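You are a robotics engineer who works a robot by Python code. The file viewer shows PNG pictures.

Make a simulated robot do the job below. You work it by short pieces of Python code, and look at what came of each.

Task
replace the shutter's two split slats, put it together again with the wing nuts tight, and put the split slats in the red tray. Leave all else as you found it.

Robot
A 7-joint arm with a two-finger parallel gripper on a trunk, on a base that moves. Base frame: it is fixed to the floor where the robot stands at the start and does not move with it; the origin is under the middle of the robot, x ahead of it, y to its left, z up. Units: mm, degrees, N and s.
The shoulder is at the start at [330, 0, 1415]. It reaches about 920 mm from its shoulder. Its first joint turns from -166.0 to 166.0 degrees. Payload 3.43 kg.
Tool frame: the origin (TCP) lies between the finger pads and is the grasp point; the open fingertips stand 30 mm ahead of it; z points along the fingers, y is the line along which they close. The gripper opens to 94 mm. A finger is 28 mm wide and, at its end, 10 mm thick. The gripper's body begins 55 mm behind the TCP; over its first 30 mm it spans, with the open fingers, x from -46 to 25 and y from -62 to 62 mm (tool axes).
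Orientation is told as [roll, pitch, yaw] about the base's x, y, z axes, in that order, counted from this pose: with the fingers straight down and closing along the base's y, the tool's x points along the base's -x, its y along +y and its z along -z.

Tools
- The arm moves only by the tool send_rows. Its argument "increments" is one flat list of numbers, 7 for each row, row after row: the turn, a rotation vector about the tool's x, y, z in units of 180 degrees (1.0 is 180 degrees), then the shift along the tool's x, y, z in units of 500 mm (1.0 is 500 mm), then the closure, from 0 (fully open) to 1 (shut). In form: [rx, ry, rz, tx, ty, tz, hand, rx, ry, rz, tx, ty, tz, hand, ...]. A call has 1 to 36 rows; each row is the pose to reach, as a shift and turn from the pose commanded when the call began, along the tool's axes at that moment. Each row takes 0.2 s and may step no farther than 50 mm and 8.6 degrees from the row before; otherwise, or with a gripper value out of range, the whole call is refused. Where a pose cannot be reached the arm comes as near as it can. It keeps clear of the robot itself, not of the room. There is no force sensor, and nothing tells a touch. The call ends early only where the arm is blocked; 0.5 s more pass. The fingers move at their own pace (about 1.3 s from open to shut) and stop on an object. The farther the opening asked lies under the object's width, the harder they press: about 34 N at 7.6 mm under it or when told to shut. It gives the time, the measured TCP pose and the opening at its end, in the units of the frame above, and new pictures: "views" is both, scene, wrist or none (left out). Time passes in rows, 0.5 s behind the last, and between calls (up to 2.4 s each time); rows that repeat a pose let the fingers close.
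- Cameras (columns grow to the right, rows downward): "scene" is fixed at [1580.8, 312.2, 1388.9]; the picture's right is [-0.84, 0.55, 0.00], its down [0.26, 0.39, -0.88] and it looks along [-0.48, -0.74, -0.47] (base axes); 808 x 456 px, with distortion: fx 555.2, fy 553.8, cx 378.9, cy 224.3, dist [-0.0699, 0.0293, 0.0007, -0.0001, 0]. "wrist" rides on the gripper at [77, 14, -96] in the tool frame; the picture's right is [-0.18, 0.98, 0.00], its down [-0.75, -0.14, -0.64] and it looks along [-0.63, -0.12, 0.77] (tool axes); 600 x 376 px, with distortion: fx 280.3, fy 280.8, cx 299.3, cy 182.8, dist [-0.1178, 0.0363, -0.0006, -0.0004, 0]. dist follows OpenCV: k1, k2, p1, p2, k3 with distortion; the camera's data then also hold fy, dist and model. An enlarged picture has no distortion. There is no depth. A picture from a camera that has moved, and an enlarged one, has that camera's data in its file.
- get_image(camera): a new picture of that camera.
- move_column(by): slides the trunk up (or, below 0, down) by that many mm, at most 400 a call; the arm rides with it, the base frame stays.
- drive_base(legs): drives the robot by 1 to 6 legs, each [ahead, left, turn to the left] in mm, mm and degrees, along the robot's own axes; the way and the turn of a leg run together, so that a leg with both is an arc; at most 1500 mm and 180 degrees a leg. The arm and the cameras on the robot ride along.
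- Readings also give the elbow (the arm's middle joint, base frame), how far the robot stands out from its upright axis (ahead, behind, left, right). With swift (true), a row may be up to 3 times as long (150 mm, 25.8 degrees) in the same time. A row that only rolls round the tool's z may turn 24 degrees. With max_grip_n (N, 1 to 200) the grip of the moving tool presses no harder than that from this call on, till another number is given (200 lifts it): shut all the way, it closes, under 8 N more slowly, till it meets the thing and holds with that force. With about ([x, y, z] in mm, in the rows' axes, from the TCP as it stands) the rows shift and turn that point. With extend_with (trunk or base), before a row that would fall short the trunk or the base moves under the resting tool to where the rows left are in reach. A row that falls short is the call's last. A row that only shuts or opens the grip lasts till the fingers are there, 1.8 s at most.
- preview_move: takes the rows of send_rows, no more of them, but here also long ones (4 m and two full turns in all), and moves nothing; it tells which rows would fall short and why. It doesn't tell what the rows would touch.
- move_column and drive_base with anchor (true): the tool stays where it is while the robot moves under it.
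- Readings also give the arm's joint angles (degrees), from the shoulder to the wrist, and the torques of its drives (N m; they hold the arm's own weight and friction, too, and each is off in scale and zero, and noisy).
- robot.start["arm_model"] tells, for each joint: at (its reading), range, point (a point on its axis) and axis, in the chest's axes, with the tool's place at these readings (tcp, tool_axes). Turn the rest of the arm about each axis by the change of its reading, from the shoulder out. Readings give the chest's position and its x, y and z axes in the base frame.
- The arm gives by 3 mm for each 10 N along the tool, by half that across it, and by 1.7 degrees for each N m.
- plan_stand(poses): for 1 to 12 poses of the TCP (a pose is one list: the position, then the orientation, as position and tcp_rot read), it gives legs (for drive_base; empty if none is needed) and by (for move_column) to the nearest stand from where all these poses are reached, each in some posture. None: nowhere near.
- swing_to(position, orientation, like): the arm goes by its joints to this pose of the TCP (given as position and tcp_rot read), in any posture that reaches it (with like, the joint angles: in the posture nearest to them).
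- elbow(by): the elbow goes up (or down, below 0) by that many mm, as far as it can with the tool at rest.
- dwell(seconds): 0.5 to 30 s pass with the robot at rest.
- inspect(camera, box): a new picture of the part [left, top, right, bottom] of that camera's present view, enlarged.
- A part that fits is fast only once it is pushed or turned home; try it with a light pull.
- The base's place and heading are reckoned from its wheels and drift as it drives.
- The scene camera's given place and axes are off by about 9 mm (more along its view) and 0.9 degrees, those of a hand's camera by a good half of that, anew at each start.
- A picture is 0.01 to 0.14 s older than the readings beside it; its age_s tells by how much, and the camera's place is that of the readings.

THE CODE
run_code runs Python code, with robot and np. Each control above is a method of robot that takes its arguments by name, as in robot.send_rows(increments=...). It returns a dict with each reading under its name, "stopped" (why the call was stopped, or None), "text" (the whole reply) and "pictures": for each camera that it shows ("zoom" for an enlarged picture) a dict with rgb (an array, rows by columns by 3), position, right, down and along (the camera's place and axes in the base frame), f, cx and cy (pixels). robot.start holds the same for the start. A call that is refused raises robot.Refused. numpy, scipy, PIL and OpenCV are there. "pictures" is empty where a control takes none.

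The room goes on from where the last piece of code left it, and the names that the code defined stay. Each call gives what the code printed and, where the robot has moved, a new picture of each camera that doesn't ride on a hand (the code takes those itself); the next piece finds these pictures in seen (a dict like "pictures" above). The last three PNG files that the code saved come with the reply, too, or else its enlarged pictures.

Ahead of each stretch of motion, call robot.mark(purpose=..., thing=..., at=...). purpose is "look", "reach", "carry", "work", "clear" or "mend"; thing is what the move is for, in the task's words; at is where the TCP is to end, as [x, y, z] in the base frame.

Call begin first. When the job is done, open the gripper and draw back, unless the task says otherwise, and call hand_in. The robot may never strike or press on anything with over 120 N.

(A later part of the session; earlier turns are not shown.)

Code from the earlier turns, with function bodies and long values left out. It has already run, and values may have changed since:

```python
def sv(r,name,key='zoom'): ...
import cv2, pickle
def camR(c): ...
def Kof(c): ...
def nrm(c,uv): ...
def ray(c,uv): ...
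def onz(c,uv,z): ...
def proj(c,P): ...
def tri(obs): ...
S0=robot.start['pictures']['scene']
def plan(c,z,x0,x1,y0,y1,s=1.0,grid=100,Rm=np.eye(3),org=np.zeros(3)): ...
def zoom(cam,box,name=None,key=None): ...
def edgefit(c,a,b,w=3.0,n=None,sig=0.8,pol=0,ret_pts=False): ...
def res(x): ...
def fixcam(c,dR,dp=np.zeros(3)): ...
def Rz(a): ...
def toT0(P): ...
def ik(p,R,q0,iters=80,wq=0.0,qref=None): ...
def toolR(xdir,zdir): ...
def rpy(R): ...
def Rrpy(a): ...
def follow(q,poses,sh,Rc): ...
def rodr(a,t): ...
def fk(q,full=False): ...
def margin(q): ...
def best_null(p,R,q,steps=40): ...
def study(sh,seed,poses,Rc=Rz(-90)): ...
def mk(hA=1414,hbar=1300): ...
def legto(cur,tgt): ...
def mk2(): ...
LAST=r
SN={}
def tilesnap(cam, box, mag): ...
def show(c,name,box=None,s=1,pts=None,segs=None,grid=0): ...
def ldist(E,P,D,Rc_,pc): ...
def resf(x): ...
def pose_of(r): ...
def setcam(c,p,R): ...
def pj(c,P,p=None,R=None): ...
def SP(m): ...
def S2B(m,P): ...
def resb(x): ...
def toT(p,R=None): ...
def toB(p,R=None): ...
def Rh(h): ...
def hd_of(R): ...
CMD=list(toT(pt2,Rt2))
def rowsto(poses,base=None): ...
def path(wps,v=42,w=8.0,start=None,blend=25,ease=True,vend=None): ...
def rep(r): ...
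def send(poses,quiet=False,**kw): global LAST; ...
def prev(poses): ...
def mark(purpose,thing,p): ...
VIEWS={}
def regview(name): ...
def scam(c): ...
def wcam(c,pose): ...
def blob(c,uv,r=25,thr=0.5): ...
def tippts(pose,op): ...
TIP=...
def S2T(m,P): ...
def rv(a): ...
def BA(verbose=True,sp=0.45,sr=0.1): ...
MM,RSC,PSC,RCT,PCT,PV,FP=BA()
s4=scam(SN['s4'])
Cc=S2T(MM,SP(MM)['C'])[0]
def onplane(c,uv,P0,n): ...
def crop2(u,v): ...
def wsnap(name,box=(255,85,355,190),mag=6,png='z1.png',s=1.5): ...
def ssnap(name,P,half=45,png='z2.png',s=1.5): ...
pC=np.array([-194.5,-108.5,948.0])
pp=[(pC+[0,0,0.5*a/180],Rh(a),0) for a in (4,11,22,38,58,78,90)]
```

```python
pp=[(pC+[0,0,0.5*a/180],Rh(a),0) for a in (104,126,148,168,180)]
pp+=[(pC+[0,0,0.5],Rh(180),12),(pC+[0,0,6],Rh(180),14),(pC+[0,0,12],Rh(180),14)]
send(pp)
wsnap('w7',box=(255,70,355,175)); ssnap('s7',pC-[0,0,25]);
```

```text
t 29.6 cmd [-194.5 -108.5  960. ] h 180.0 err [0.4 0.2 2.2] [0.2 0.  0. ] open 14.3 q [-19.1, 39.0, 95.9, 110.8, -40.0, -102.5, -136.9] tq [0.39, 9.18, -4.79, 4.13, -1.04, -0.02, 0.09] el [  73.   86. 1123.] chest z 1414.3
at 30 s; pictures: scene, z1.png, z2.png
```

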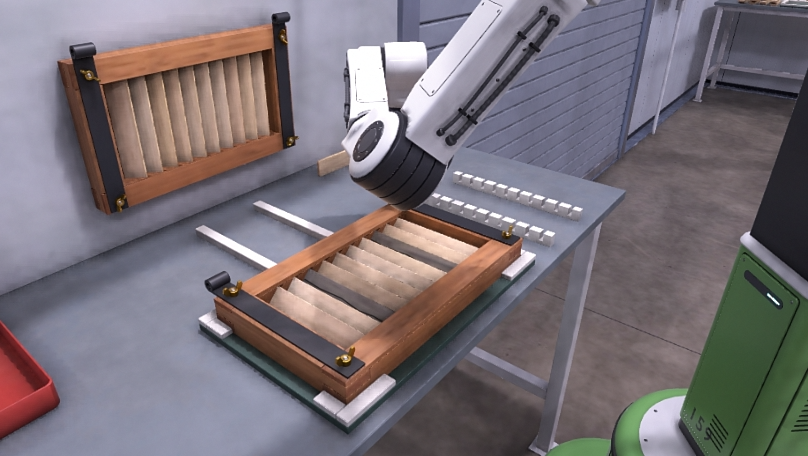

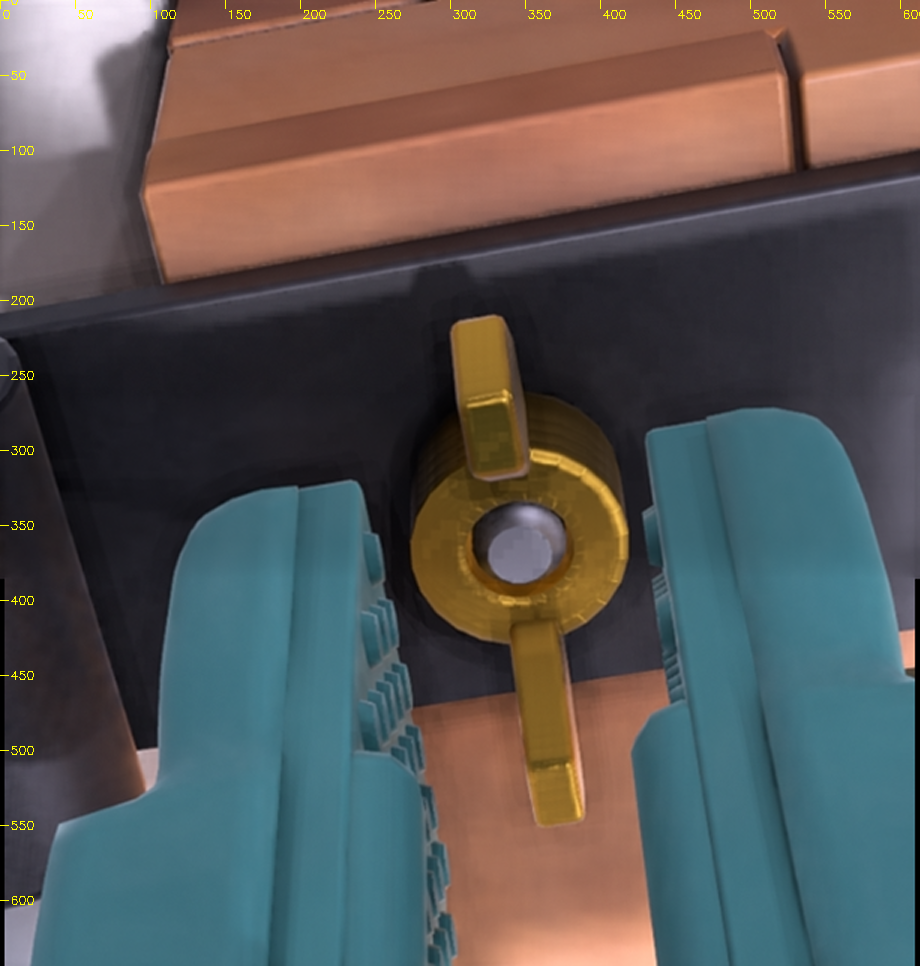

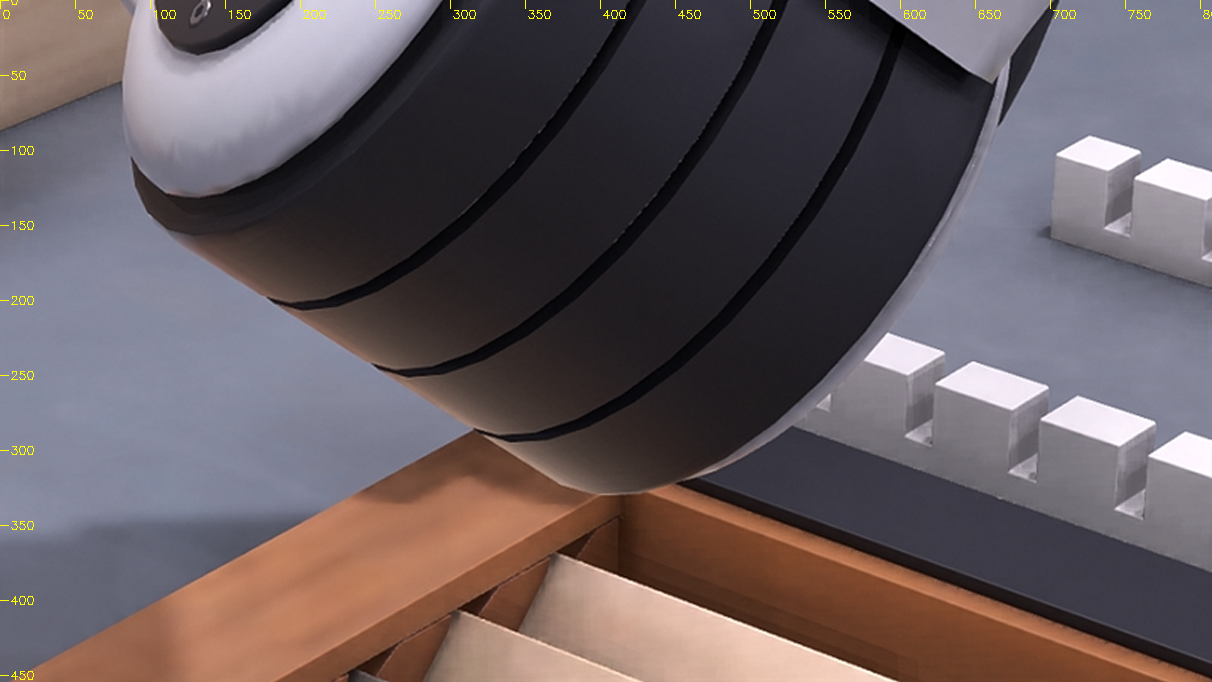

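```python
print(blob(SN['w7'],(346,370),r=35,thr=0.3))
show(SN['w7'],'z1.png',box=(255,195,435,565),s=3,grid=20)
show(SN['w4'],'z2.png',box=(610,430,790,800),s=3,grid=20)
c7=wcam(SN['w7'],VIEWS['w7']['cmd'])
print(onz(c7,blob(SN['w7'],(346,370),r=35,thr=0.3)[0],917.5))
```

```text
(array([348.959, 366.468]), np.float64(42.02928399790968))
[[-195.013 -108.823  917.5  ]]
at 30 s; pictures: z1.png, z2.png
```

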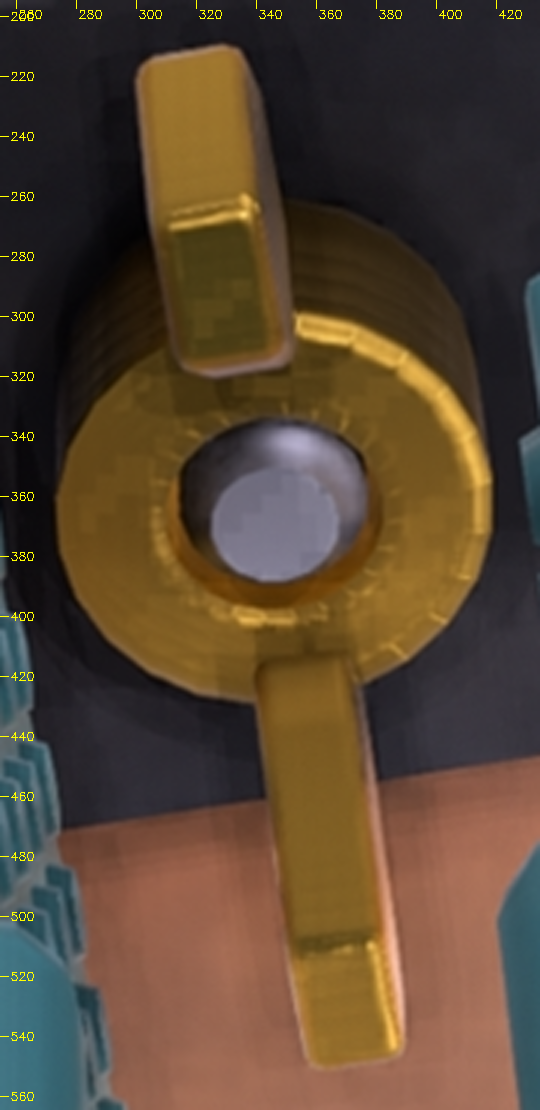

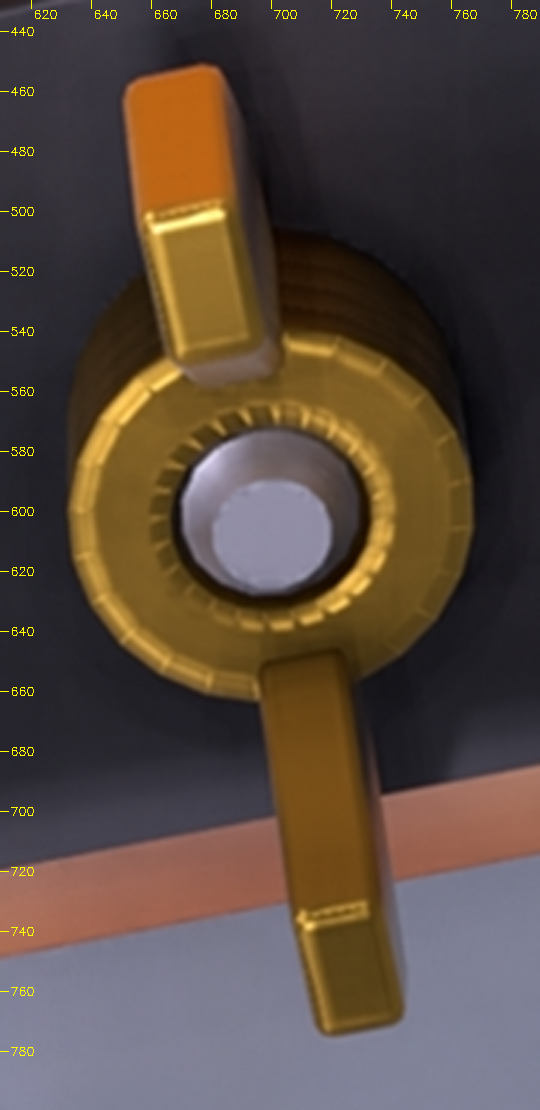

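```python
UP=np.array([0,0,1.])
def back_rows(p0,p1,h0,h1,lift=10.5,op=13):
    """from the released pose (p0,h0) over the wings to the grip pose (p1,h1)"""
    sg=np.sign(h1-h0); tot=abs(h1-h0); zt_=max(p0[2],p1[2])+lift
    o=[]
    if CMD[0][2]<p0[2]+3: o.append((p0+5.5*UP,Rh(h0),op))
    n=int(np.ceil((tot-20)/23.5))
    for a in np.linspace(10,tot-10,n+1): o.append((np.r_[p0[:2]+(p1-p0)[:2]*a/tot,zt_],Rh(h0+sg*a),op))
    o+=[(p1+5*UP,Rh(h1),op),(p1,Rh(h1),op)]
    return o
def turn_rows(p0,p1,h0,h1,first=(8,),last=(8,),step=23.5):
    sg=np.sign(h1-h0); tot=abs(h1-h0); a0=sum(first); a1=tot-sum(last)
    aa=list(np.cumsum(first))+list(np.linspace(a0,a1,int(np.ceil((a1-a0)/step))+1)[1:])+list(a1+np.cumsum(last))
    return [(p0+(p1-p0)*a/tot,Rh(h0+sg*a),0) for a in aa]
def nutz(c):  # rough
    return None
k=1
pk=lambda k: pC+UP*(0.5*k)
mark('work','wing nut',pk(2))
send(back_rows(pk(1),pk(1),180,0)); ssnap('s8',pC-[0,0,25],png='z2.png',s=2); wsnap('w8',box=(255,70,355,175),png='z1.png')
```

```text
Traceback (most recent call last):
  File "code37", line 21, in <module>
    send(back_rows(pk(1),pk(1),180,0)); ssnap('s8',pC-[0,0,25],png='z2.png',s=2); wsnap('w8',box=(255,70,355,175),png='z1.png')
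    ~~~~^^^^^^^^^^^^^^^^^^^^^^^^^^^^^^
  File "code26", line 48, in send
    r=robot.send_rows(increments=rowsto(ch),**kw); LAST=r
Refused: row 9 steps farther than a row can; nothing moved
at 30 s; pictures: scene
```

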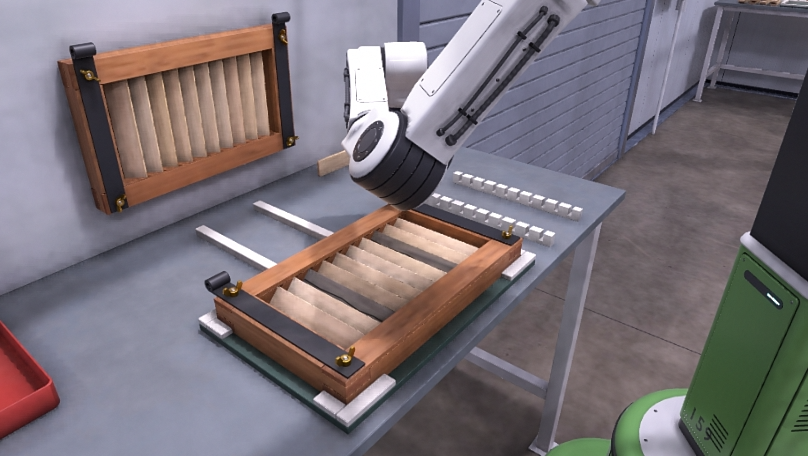

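```python
def back_rows(p0,p1,h0,h1,lift=10.5,op=13,raised=False):
    sg=np.sign(h1-h0); tot=abs(h1-h0); zt_=max(p0[2],p1[2])+lift
    o=[]
    if not raised: o.append((p0+5.5*UP,Rh(h0),op))
    n=int(np.ceil((tot-16)/23.6))
    for a in np.linspace(8,tot-8,n+1): o.append((np.r_[p0[:2]+(p1-p0)[:2]*a/tot,zt_],Rh(h0+sg*a),op))
    o+=[(p1+5*UP,Rh(h1),op),(p1,Rh(h1),op)]
    return o
def turn_rows(p0,p1,h0,h1,first=(8,),last=(8,),step=23.6):
    sg=np.sign(h1-h0); tot=abs(h1-h0); a0=sum(first); a1=tot-sum(last)
    aa=list(np.cumsum(first))+list(np.linspace(a0,a1,int(np.ceil((a1-a0)/step))+1)[1:])+list(a1+np.cumsum(last))
    return [(p0+(p1-p0)*a/tot,Rh(h0+sg*a),0) for a in aa]
send(back_rows(pk(1),pk(1),180,0,raised=True)); ssnap('s8',pC-[0,0,25],png='z2.png',s=2); wsnap('w8',box=(255,70,355,175),png='z1.png');
```

```text
t 31.9 cmd [-194.5 -108.5  948.5] h 0.0 err [0.8 0.8 0.8] [ 0.2 -0.  -0.2] open 13.3 q [0.0, 74.1, 119.8, 105.9, -64.7, -67.4, 16.8] tq [0.04, 15.17, -6.7, 0.93, -0.85, 0.0, 0.1] el [ 102.  -52. 1294.] chest z 1415.9
at 32 s; pictures: scene, z2.png, z1.png
```

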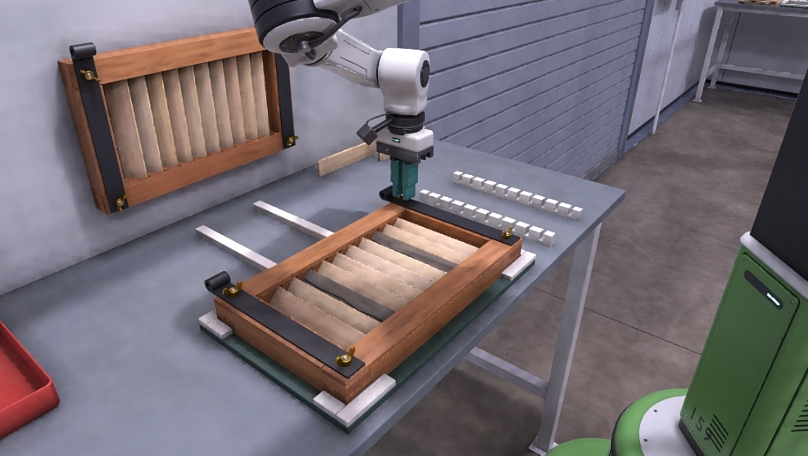

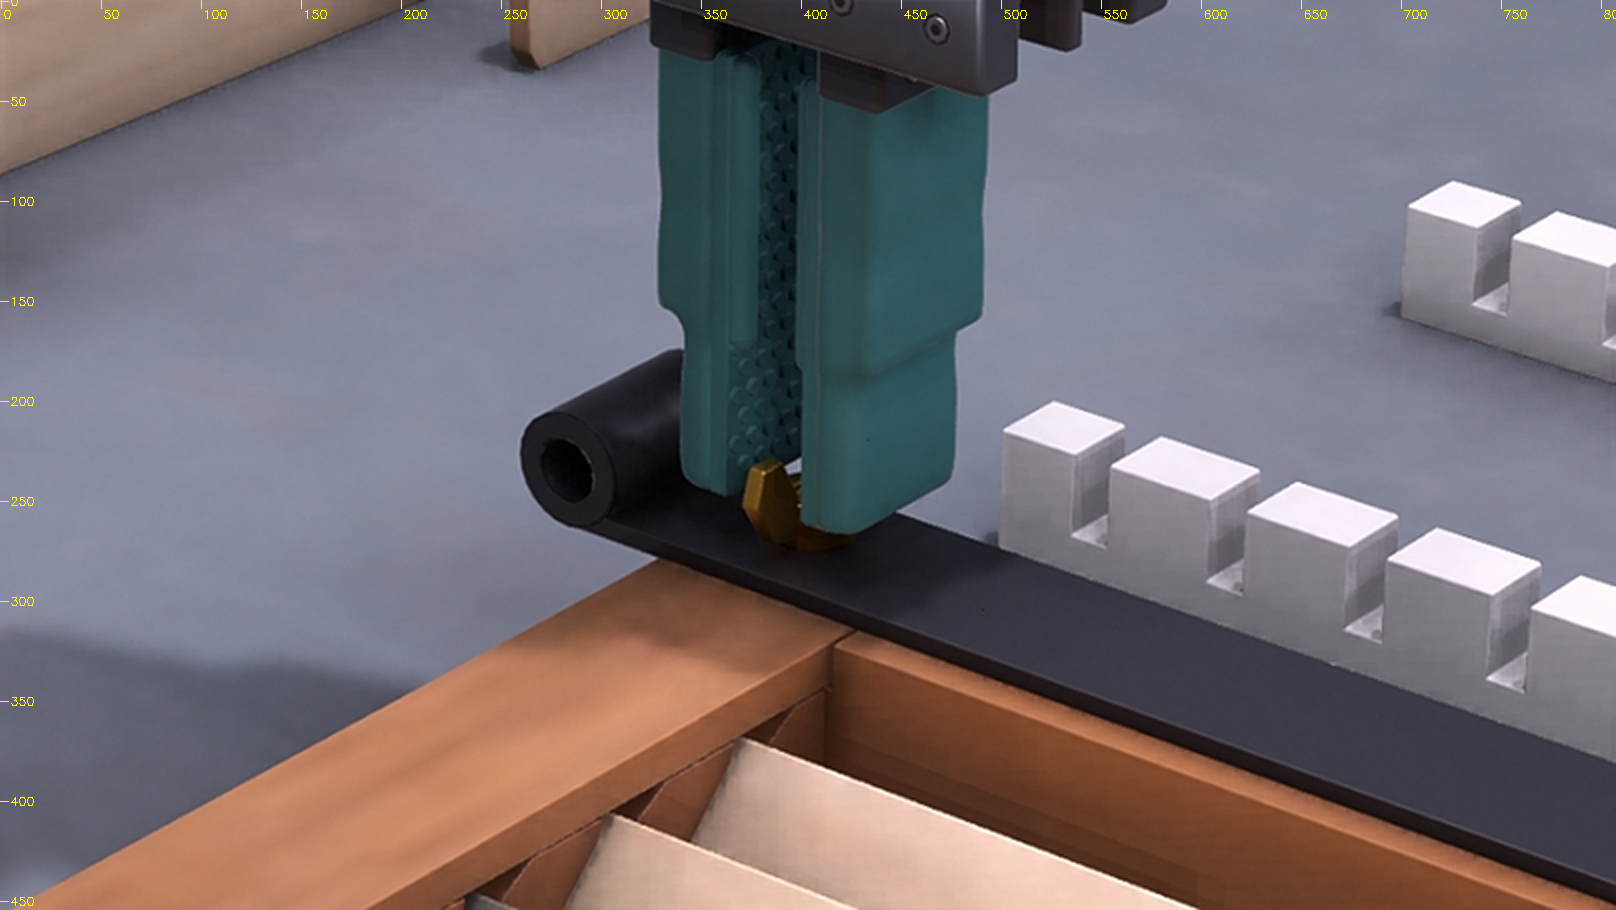

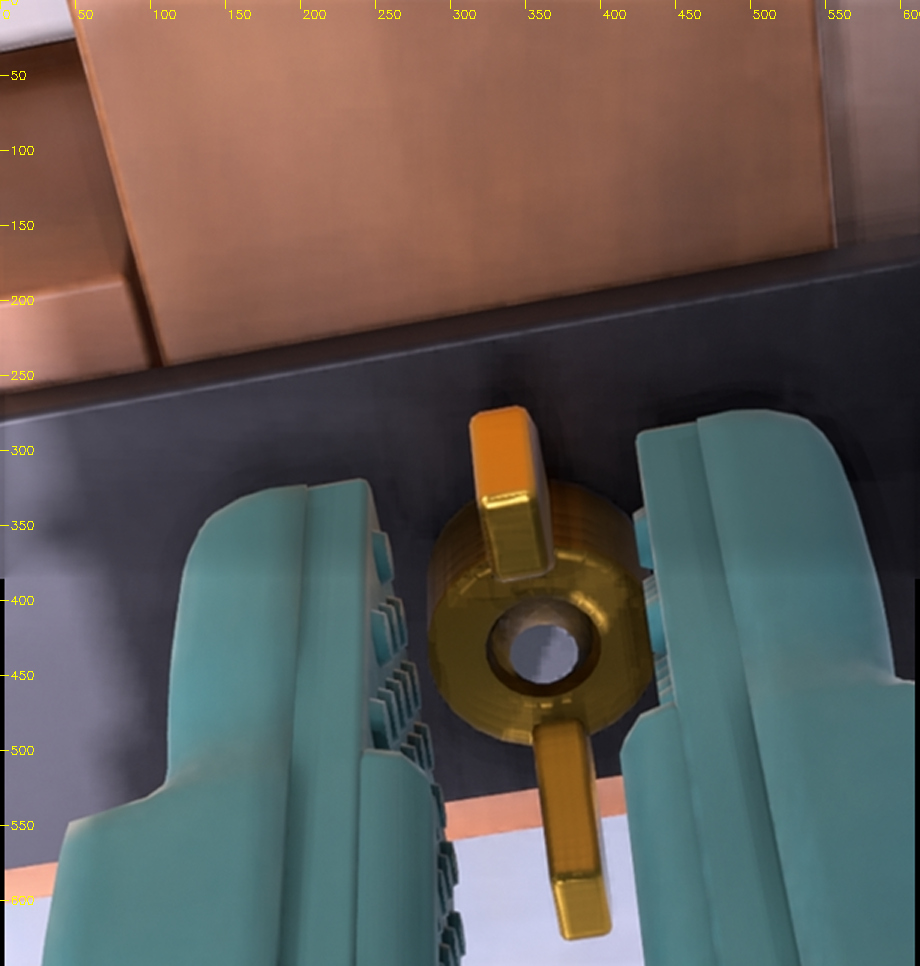

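```python
def tmatch(ref,img,box,search=(10,40)):
    l,t,r_,b=box; up=4
    def prep(a): 
        a=a.astype(np.float32); f=np.clip((a[...,0]-a[...,2])/(a.sum(2)+30),0,1)
        return cv2.resize(cv2.GaussianBlur(f,(0,0),0.7),None,fx=up,fy=up,interpolation=cv2.INTER_CUBIC)
    T=prep(ref[t:b,l:r_]); I=prep(img[t-search[1]:b+search[0],l-search[0]:r_+search[0]])
    m=cv2.matchTemplate(I,T,cv2.TM_CCOEFF_NORMED); _,mx,_,loc=cv2.minMaxLoc(m)
    return np.array([loc[0]/up-search[0],loc[1]/up-search[1]]),round(mx,2)
def cycle(k,p,dz=0.5,h0=0,op=13):
    a,b=p+UP*dz*k,p+UP*dz*(k+1)
    return [(a,Rh(h0),0)]+turn_rows(a,b,h0,h0+180)+[(b,Rh(h0+180),op)]+back_rows(b,b,h0+180,h0)
c=scam(SN['s8']); pxmm=(pj(c,Cc+[14,0,9])-pj(c,Cc+[14,0,8]))[0]; print(pxmm)
for k in (1,2):
    mark('work','wing nut',pk(k+1))
    send(cycle(k,pC)); ssnap('sk%d'%k,pC-[0,0,25],png='z2.png',s=2)
    d,mx=tmatch(SN['s8']['rgb'],SN['sk%d'%k]['rgb'],(366,224,396,262)); print(k+1,d,mx,d[1]/pxmm[1])
wsnap('wk',box=(255,70,355,175),png='z1.png');
```

```text
[ 0.033 -2.893]
t 37.6 cmd [-194.5 -108.5  949. ] h 0.0 err [-0.7 -0.4  1. ] [ 0.1  0.1 -0.2] open 13.3 q [-0.2, 74.1, 119.5, 106.3, -64.7, -67.7, 16.8] tq [-0.34, 14.87, -6.49, 1.23, -0.77, -0.06, 0.07] el [ 101.  -53. 1296.] chest z 1413.7 
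2 [-0.25 -1.5 ] 1.0 0.5185489272825182
t 43.6 cmd [-194.5 -108.5  949.5] h 0.0 err [-0.7  0.2  0.5] [-0.1 -0.1  0. ] open 13.3 q [-0.4, 73.4, 119.1, 106.1, -64.1, -68.4, 16.8] tq [-0.24, 15.73, -6.98, 1.36, -0.81, -0.2, 0.02] el [ 100.  -48. 1290.] chest z 1414.3 
3 [-0.25 -3.  ] 1.0 1.0370978545650364
at 44 s; pictures: scene, z2.png, z1.png
```

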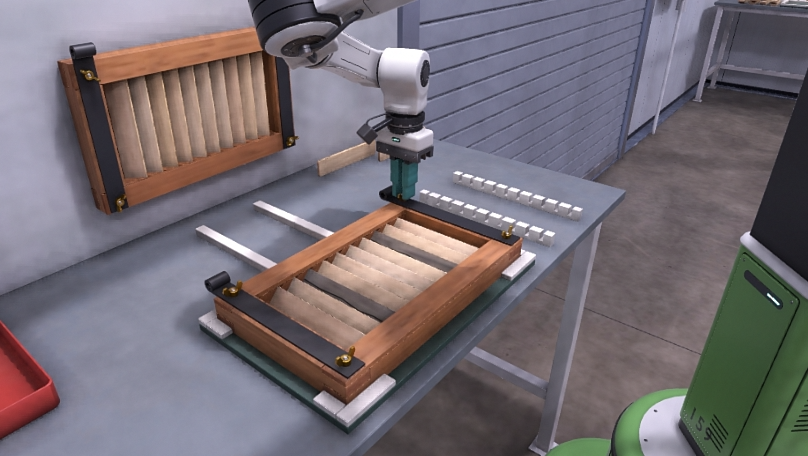

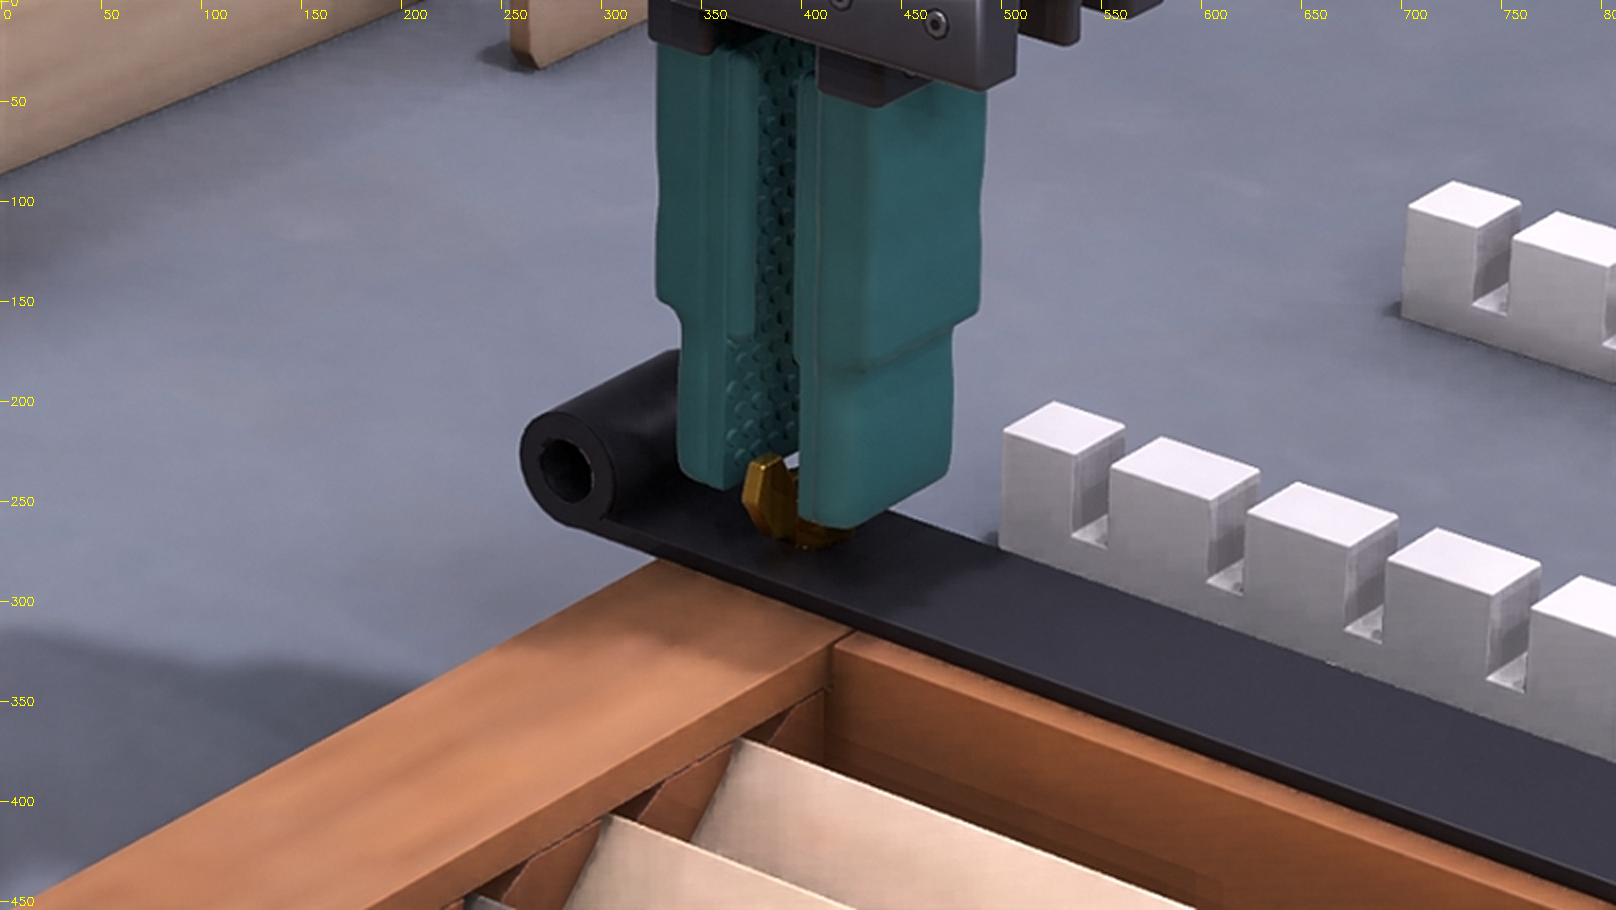

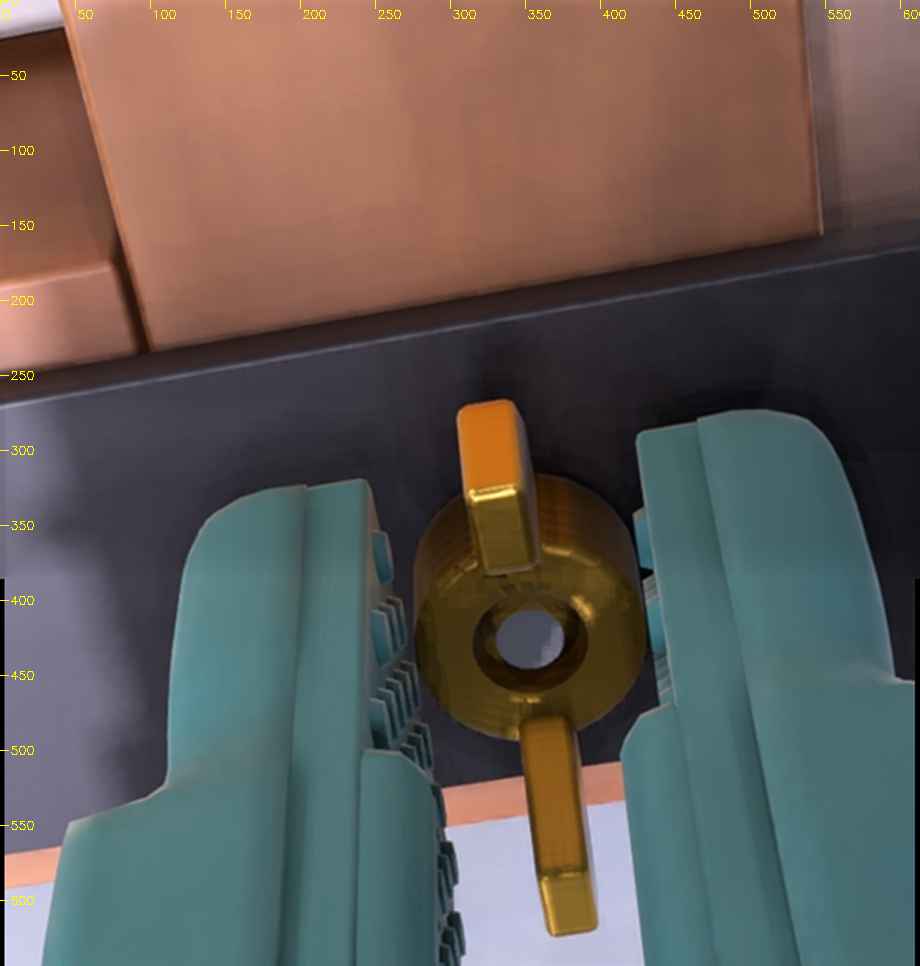

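```python
hprev=1.04
for k in range(3,9):
    mark('work','wing nut',pk(k+1))
    send(cycle(k,pC),quiet=True); ssnap('sk%d'%k,pC-[0,0,25],png='z2.png',s=2)
    d,mx=tmatch(SN['s8']['rgb'],SN['sk%d'%k]['rgb'],(366,224,396,262)); hh=d[1]/pxmm[1]; print(k+1,d,mx,round(hh+0.5,2)); 
    if not(0.3<hh-hprev<0.75) or mx<0.9 or abs(d[0])>1.5: break
    hprev=hh
rep(LAST); wsnap('wk',box=(255,70,355,175),png='z1.png');
```

```text
4 [-0.5 -4.5] 1.0 2.06
5 [-1.25 -6.  ] 1.0 2.57
6 [ 0.   -7.25] 1.0 3.01
7 [ 0.25 -8.75] 1.0 3.52
8 [  0.   -10.25] 1.0 4.04
9 [  1.5  -11.25] 1.0 4.39
t 78.7 cmd [-194.5 -108.5  952.5] h 0.0 err [-0.3  0.8  2.9] [-0.  -0.2 -0.3] open 13.3 q [-1.9, 71.9, 117.3, 106.9, -63.2, -70.9, 18.0] tq [-0.24, 13.99, -6.61, 1.54, -0.8, -0.2, 0.03] el [ 106.  -42. 1283.] chest z 1414.2
at 79 s; pictures: scene, z2.png, z1.png
```

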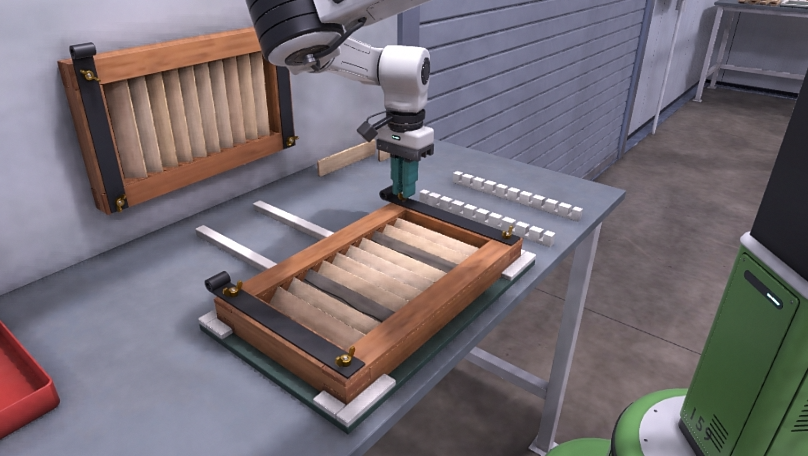

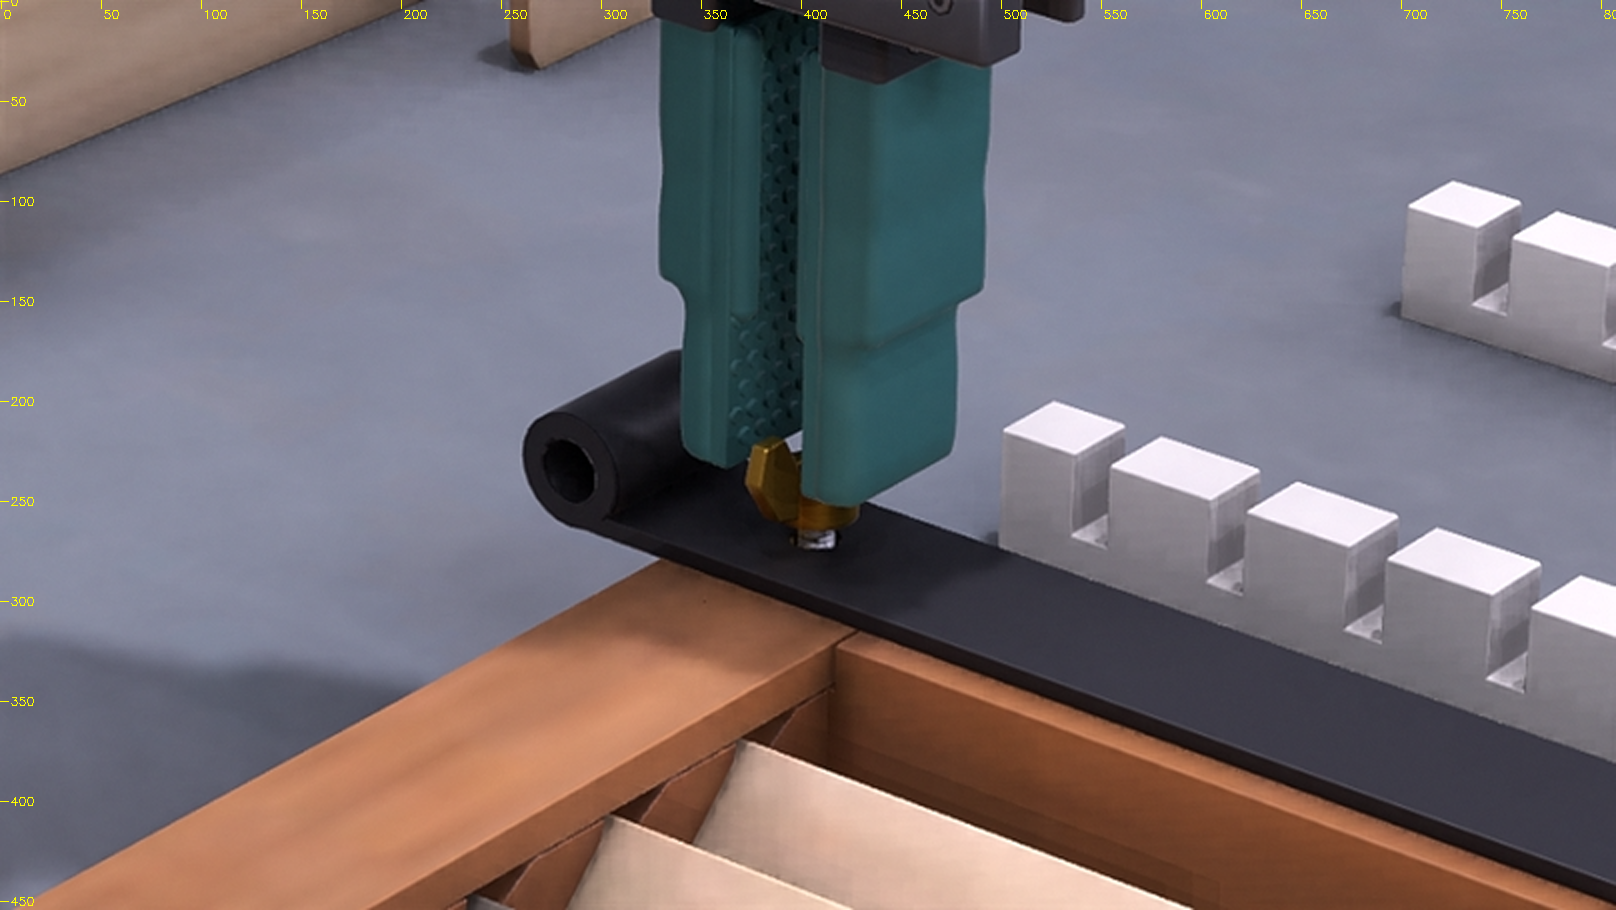

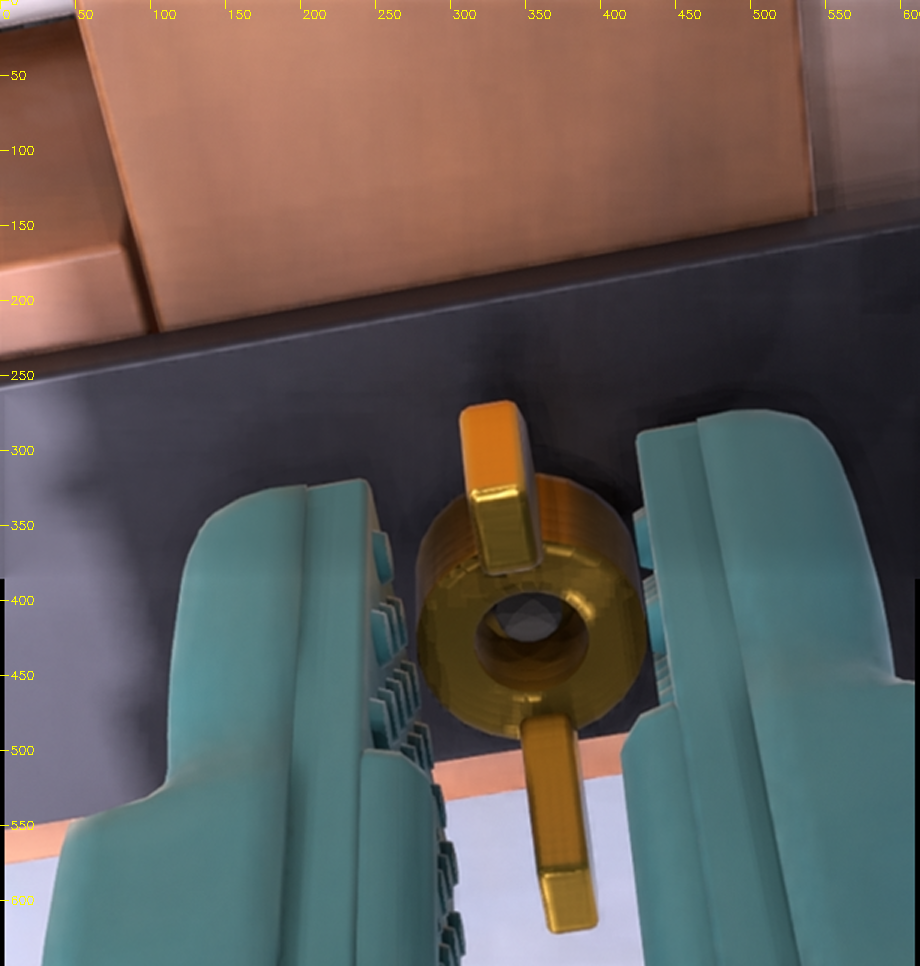

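```python
def gmatch(ref,img,box,search=30):
    l,t,r_,b=box; up=2
    def prep(a):
        g=cv2.GaussianBlur(np.log(a.astype(np.float32).mean(2)+10),(0,0),1.2); m=np.hypot(cv2.Sobel(g,5,1,0),cv2.Sobel(g,5,0,1))
        return cv2.resize(np.sqrt(m),None,fx=up,fy=up,interpolation=cv2.INTER_CUBIC)
    t0_,l0=max(0,t-search),max(0,l-search)
    T=prep(ref)[t*up:b*up,l*up:r_*up]; I=prep(img)[t0_*up:(b+search)*up,l0*up:(r_+search)*up]
    m=cv2.matchTemplate(I,T,cv2.TM_CCOEFF_NORMED); _,mx,_,loc=cv2.minMaxLoc(m)
    return np.array([loc[0]/up+l0-l,loc[1]/up+t0_-t]),round(mx,2)
k=9
mark('work','wing nut',pk(k+1))
send([(pk(k),Rh(0),0)]+turn_rows(pk(k),pk(k+1)+1.8*UP,0,180))
wsnap('e10',box=(250,70,350,133),png='z1.png');
```

```text
t 81.7 cmd [-194.5 -108.5  954.8] h 180.0 err [ 0.8 -0.3 -0.5] [ 0.2 -0.1 -0.1] open 2.5 q [-21.4, 34.2, 94.2, 110.6, -35.5, -104.7, -132.0] tq [-0.21, 7.55, -4.59, 6.13, -1.42, -0.26, -0.04] el [  58.  105. 1108.] chest z 1414.5
at 82 s; pictures: scene, z1.png
```

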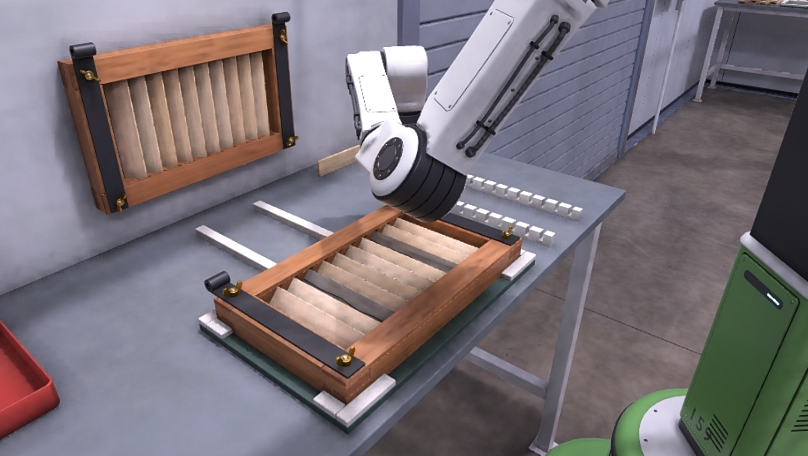

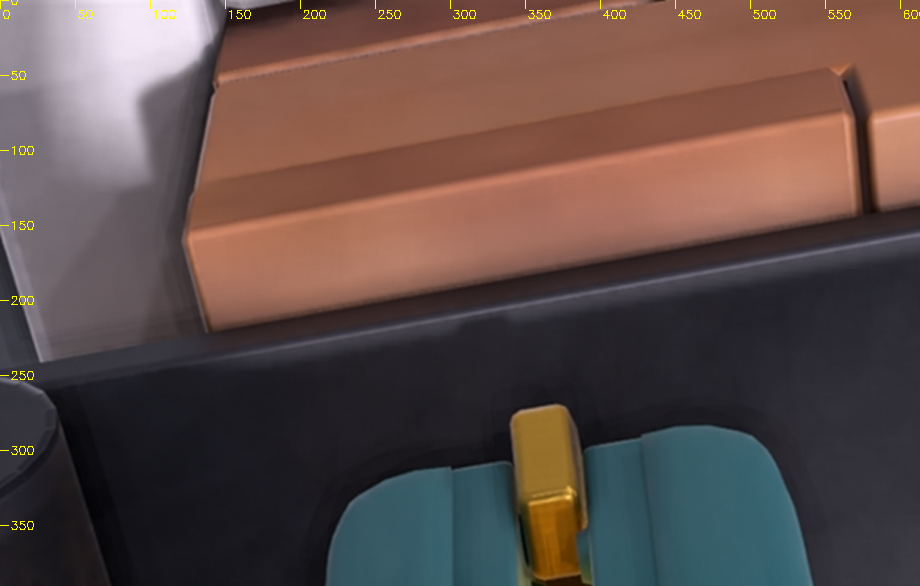

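```python
def off_stroke(k,p,h0=0,pull=1.8,op=13):
    """from the gripped end of stroke k: let go, swing back, grip, turn"""
    a,b=p+UP*0.5*k,p+UP*0.5*(k+1)
    return [(CMD[0].copy(),Rh(h0+180),op)]+back_rows(a,a,h0+180,h0)+[(a,Rh(h0),0)]+turn_rows(a,b+pull*UP,h0,h0+180)
dprev=0
for k in range(10,17):
    mark('work','wing nut',pk(k+1))
    send(off_stroke(k,pC)); wsnap('e%d'%(k+1),box=(250,70,350,133),png='z1.png')
    d,mx=gmatch(SN['e10']['rgb'],SN['e%d'%(k+1)]['rgb'],(110,60,590,165),search=40); dw,mw=gmatch(SN['e10']['rgb'],SN['e%d'%(k+1)]['rgb'],(345,262,385,345),search=15)
    print(k+1,'cap shift',d,mx,'wing',dw,mw)
    if abs(d[1]-dprev+2)>3.5 or LAST['joint torques'][3]<5.1: break
    dprev=d[1]
```

```text
t 87.8 cmd [-194.5 -108.5  955.3] h 180.0 err [ 1.6 -0.4  0.8] [ 0.1 -0.4  0.1] open 2.5 q [-21.1, 33.7, 93.6, 110.8, -34.9, -105.6, -131.8] tq [0.78, 6.03, -3.74, 4.7, -1.33, 0.41, 0.06] el [  50.  104. 1104.] chest z 1414.6 
11 cap shift [ -1.5 -13. ] 0.92 wing [-2. -9.] 0.97
at 88 s; pictures: scene, z1.png
```

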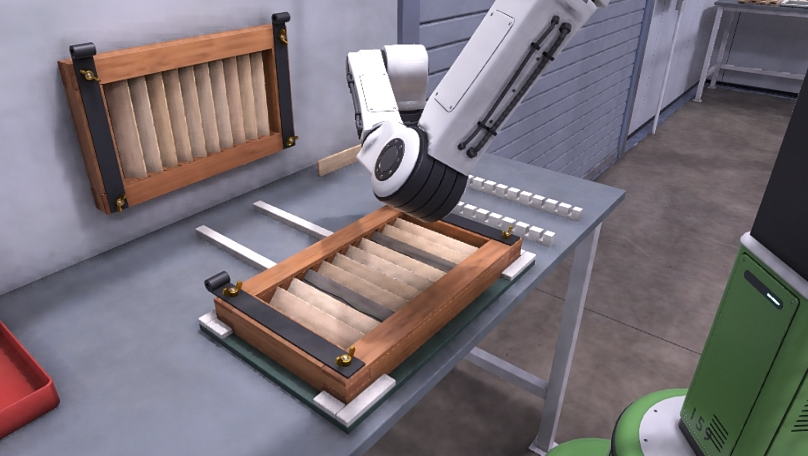

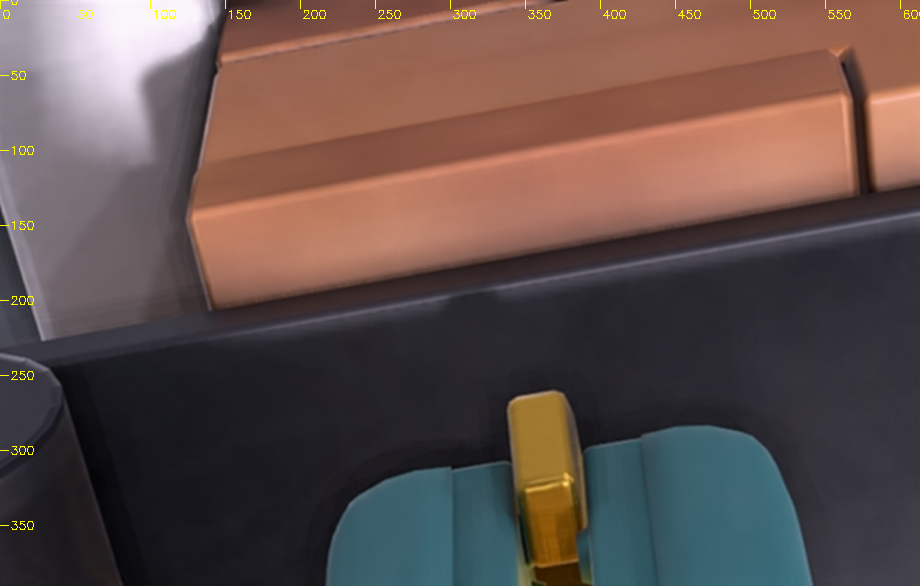

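```python
mark('work','wing nut',CMD[0]+2*UP)
send([(CMD[0]+2*UP,CMD[1],0)]); wsnap('e11b',box=(250,70,350,133),png='z1.png')
print(gmatch(SN['e10']['rgb'],SN['e11b']['rgb'],(110,60,590,165),search=40),gmatch(SN['e10']['rgb'],SN['e11b']['rgb'],(345,262,385,345),search=25))
```

```text
t 88.5 cmd [-194.5 -108.5  957.3] h 180.0 err [-0.4 -0.9  0.6] [ 0.1 -0.1  0.1] open 2.5 q [-21.0, 33.7, 93.3, 111.0, -35.0, -105.8, -131.8] tq [0.42, 8.11, -4.68, 4.35, -0.83, -0.05, 0.1] el [  50.  104. 1104.] chest z 1414.6 
(array([-0.5, -7.5]), 0.84) (array([-2., -9.]), 0.96)
at 89 s; pictures: scene, z1.png
```

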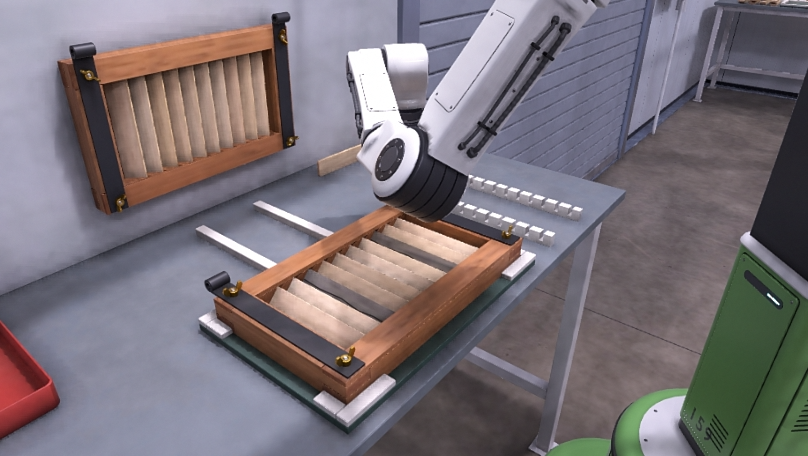

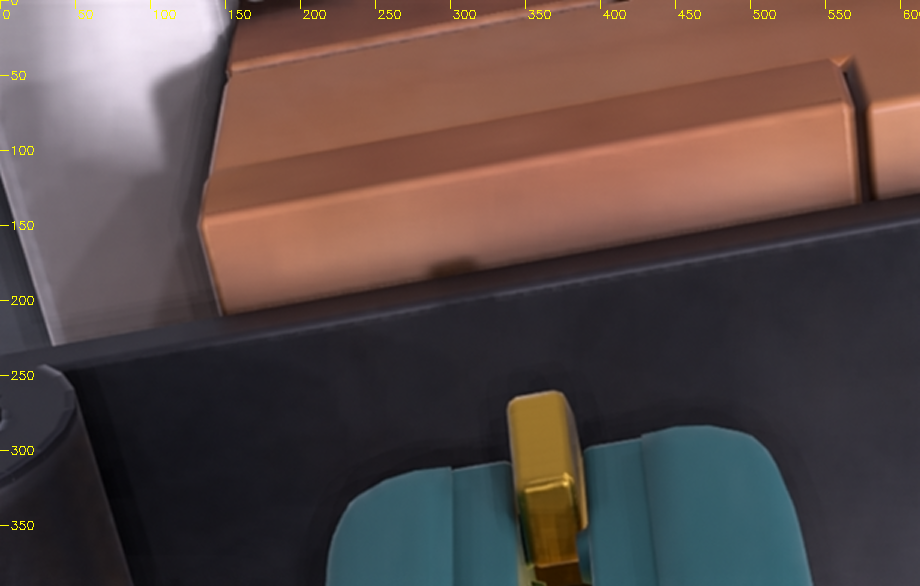

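```python
sc=scam(SN['s2']); c3=wcam(SN['w3'],PV['w3']); c2=wcam(SN['w2'],PV['w2'])
P1,e=tri([(c3,(607.5,561)),(sc,(1162,85))]); print(P1,e, onplane(sc,(1163,134),P1,[0.8,0.6,0]))
P2,e=tri([(c3,(566,588)),(sc,(1187,74)),(c2,(958,168))]); print(P2,e)
P3,e=tri([(c3,(1634,739)),(sc,(362,130)),(c2,(1078,701))]); print('bar',P3,e)
P4,e=tri([(c3,(1699,713)),(sc,(328,146)),(c2,(1099,713))]); print('bar',P4,e,onplane(sc,(330,176),P4,[0.8,0.6,0]))
ZT=849.5
print('mat',onz(sc,[(806,1311),(55,783),(1745,452)],ZT)); print('bar1',onz(sc,[(77,254),(36,272)],P4[2])); print('bar near end',onz(c3,[(1501,73),(1586,14)],P4[2]))
print('block',onz(c3,[(688,188),(816,391)],870),tri([(c3,(816,391)),(c2,(1110,250))]))
show(sc,'z1.png',box=(1100,40,1400,200),s=4,grid=50)
```

```text
[-307.339 -153.453  874.05 ] [0.52, 0.52] [[-307.658 -153.027  851.176]]
[-313.886 -149.083  881.839] [4.7, 4.09, 5.26]
bar [ -76.782 -395.723  864.046] [0.19, 1.35, 1.38]
bar [ -58.523 -396.337  864.095] [0.28, 0.39, 0.26] [[ -57.946 -397.107  850.565]]
mat [[ 238.869  149.278  849.5  ]
 [ 240.601 -148.742  849.5  ]
 [-237.188  149.302  849.5  ]]
bar1 [[  61.769 -397.207  864.095]
 [  80.041 -396.978  864.095]]
bar near end [[ -75.58  -175.158  864.095]
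 [ -58.471 -174.029  864.095]]
block [[-235.18   -91.263  870.   ]
 [-235.502 -147.12   870.   ]] (array([-235.471, -147.688,  869.491]), [0.39, 0.39])
at 89 s; pictures: z1.png
```

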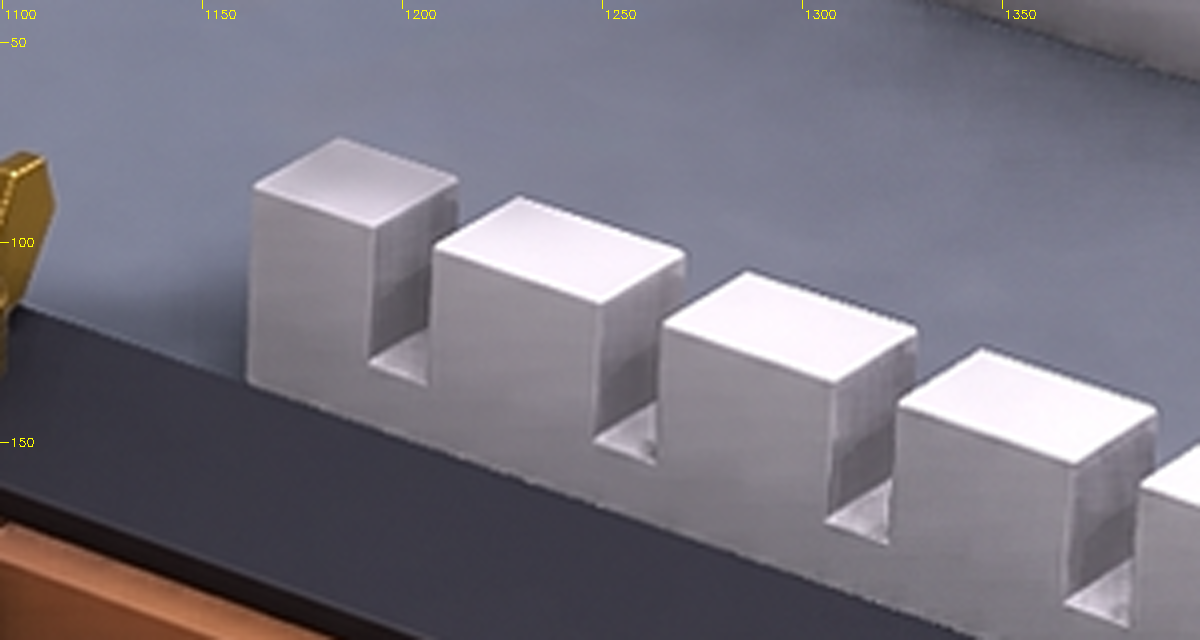

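```python
ZT=850.3
PARK={'C':np.array([-272,-108.,890.3])}
p=CMD[0].copy(); q=PARK['C']
pp=path([(p+16*UP,Rh(180),0,10),([q[0],q[1],p[2]+16],Rh(180),0,30),(q+12*UP,Rh(180),0,30),(q,Rh(180),0,6)],blend=18)
prev(pp)
mark('carry','wing nut',q); send(pp)
wsnap('pC',box=(250,70,350,175),png='z1.png'); ssnap('spC',q-[0,0,25]);
```

```text
10 rows: every row is in reach
t 91.0 cmd [-272.  -108.   890.3] h 180.0 err [-0.6 -0.7  1. ] [-0.1  0.1  0. ] open 2.5 q [-7.1, 30.1, 92.6, 98.8, -30.2, -96.2, -137.7] tq [0.74, 7.63, -3.93, 5.45, -1.02, 0.06, 0.13] el [   1.   82. 1094.] chest z 1414.4
at 91 s; pictures: scene, z1.png, z2.png
```

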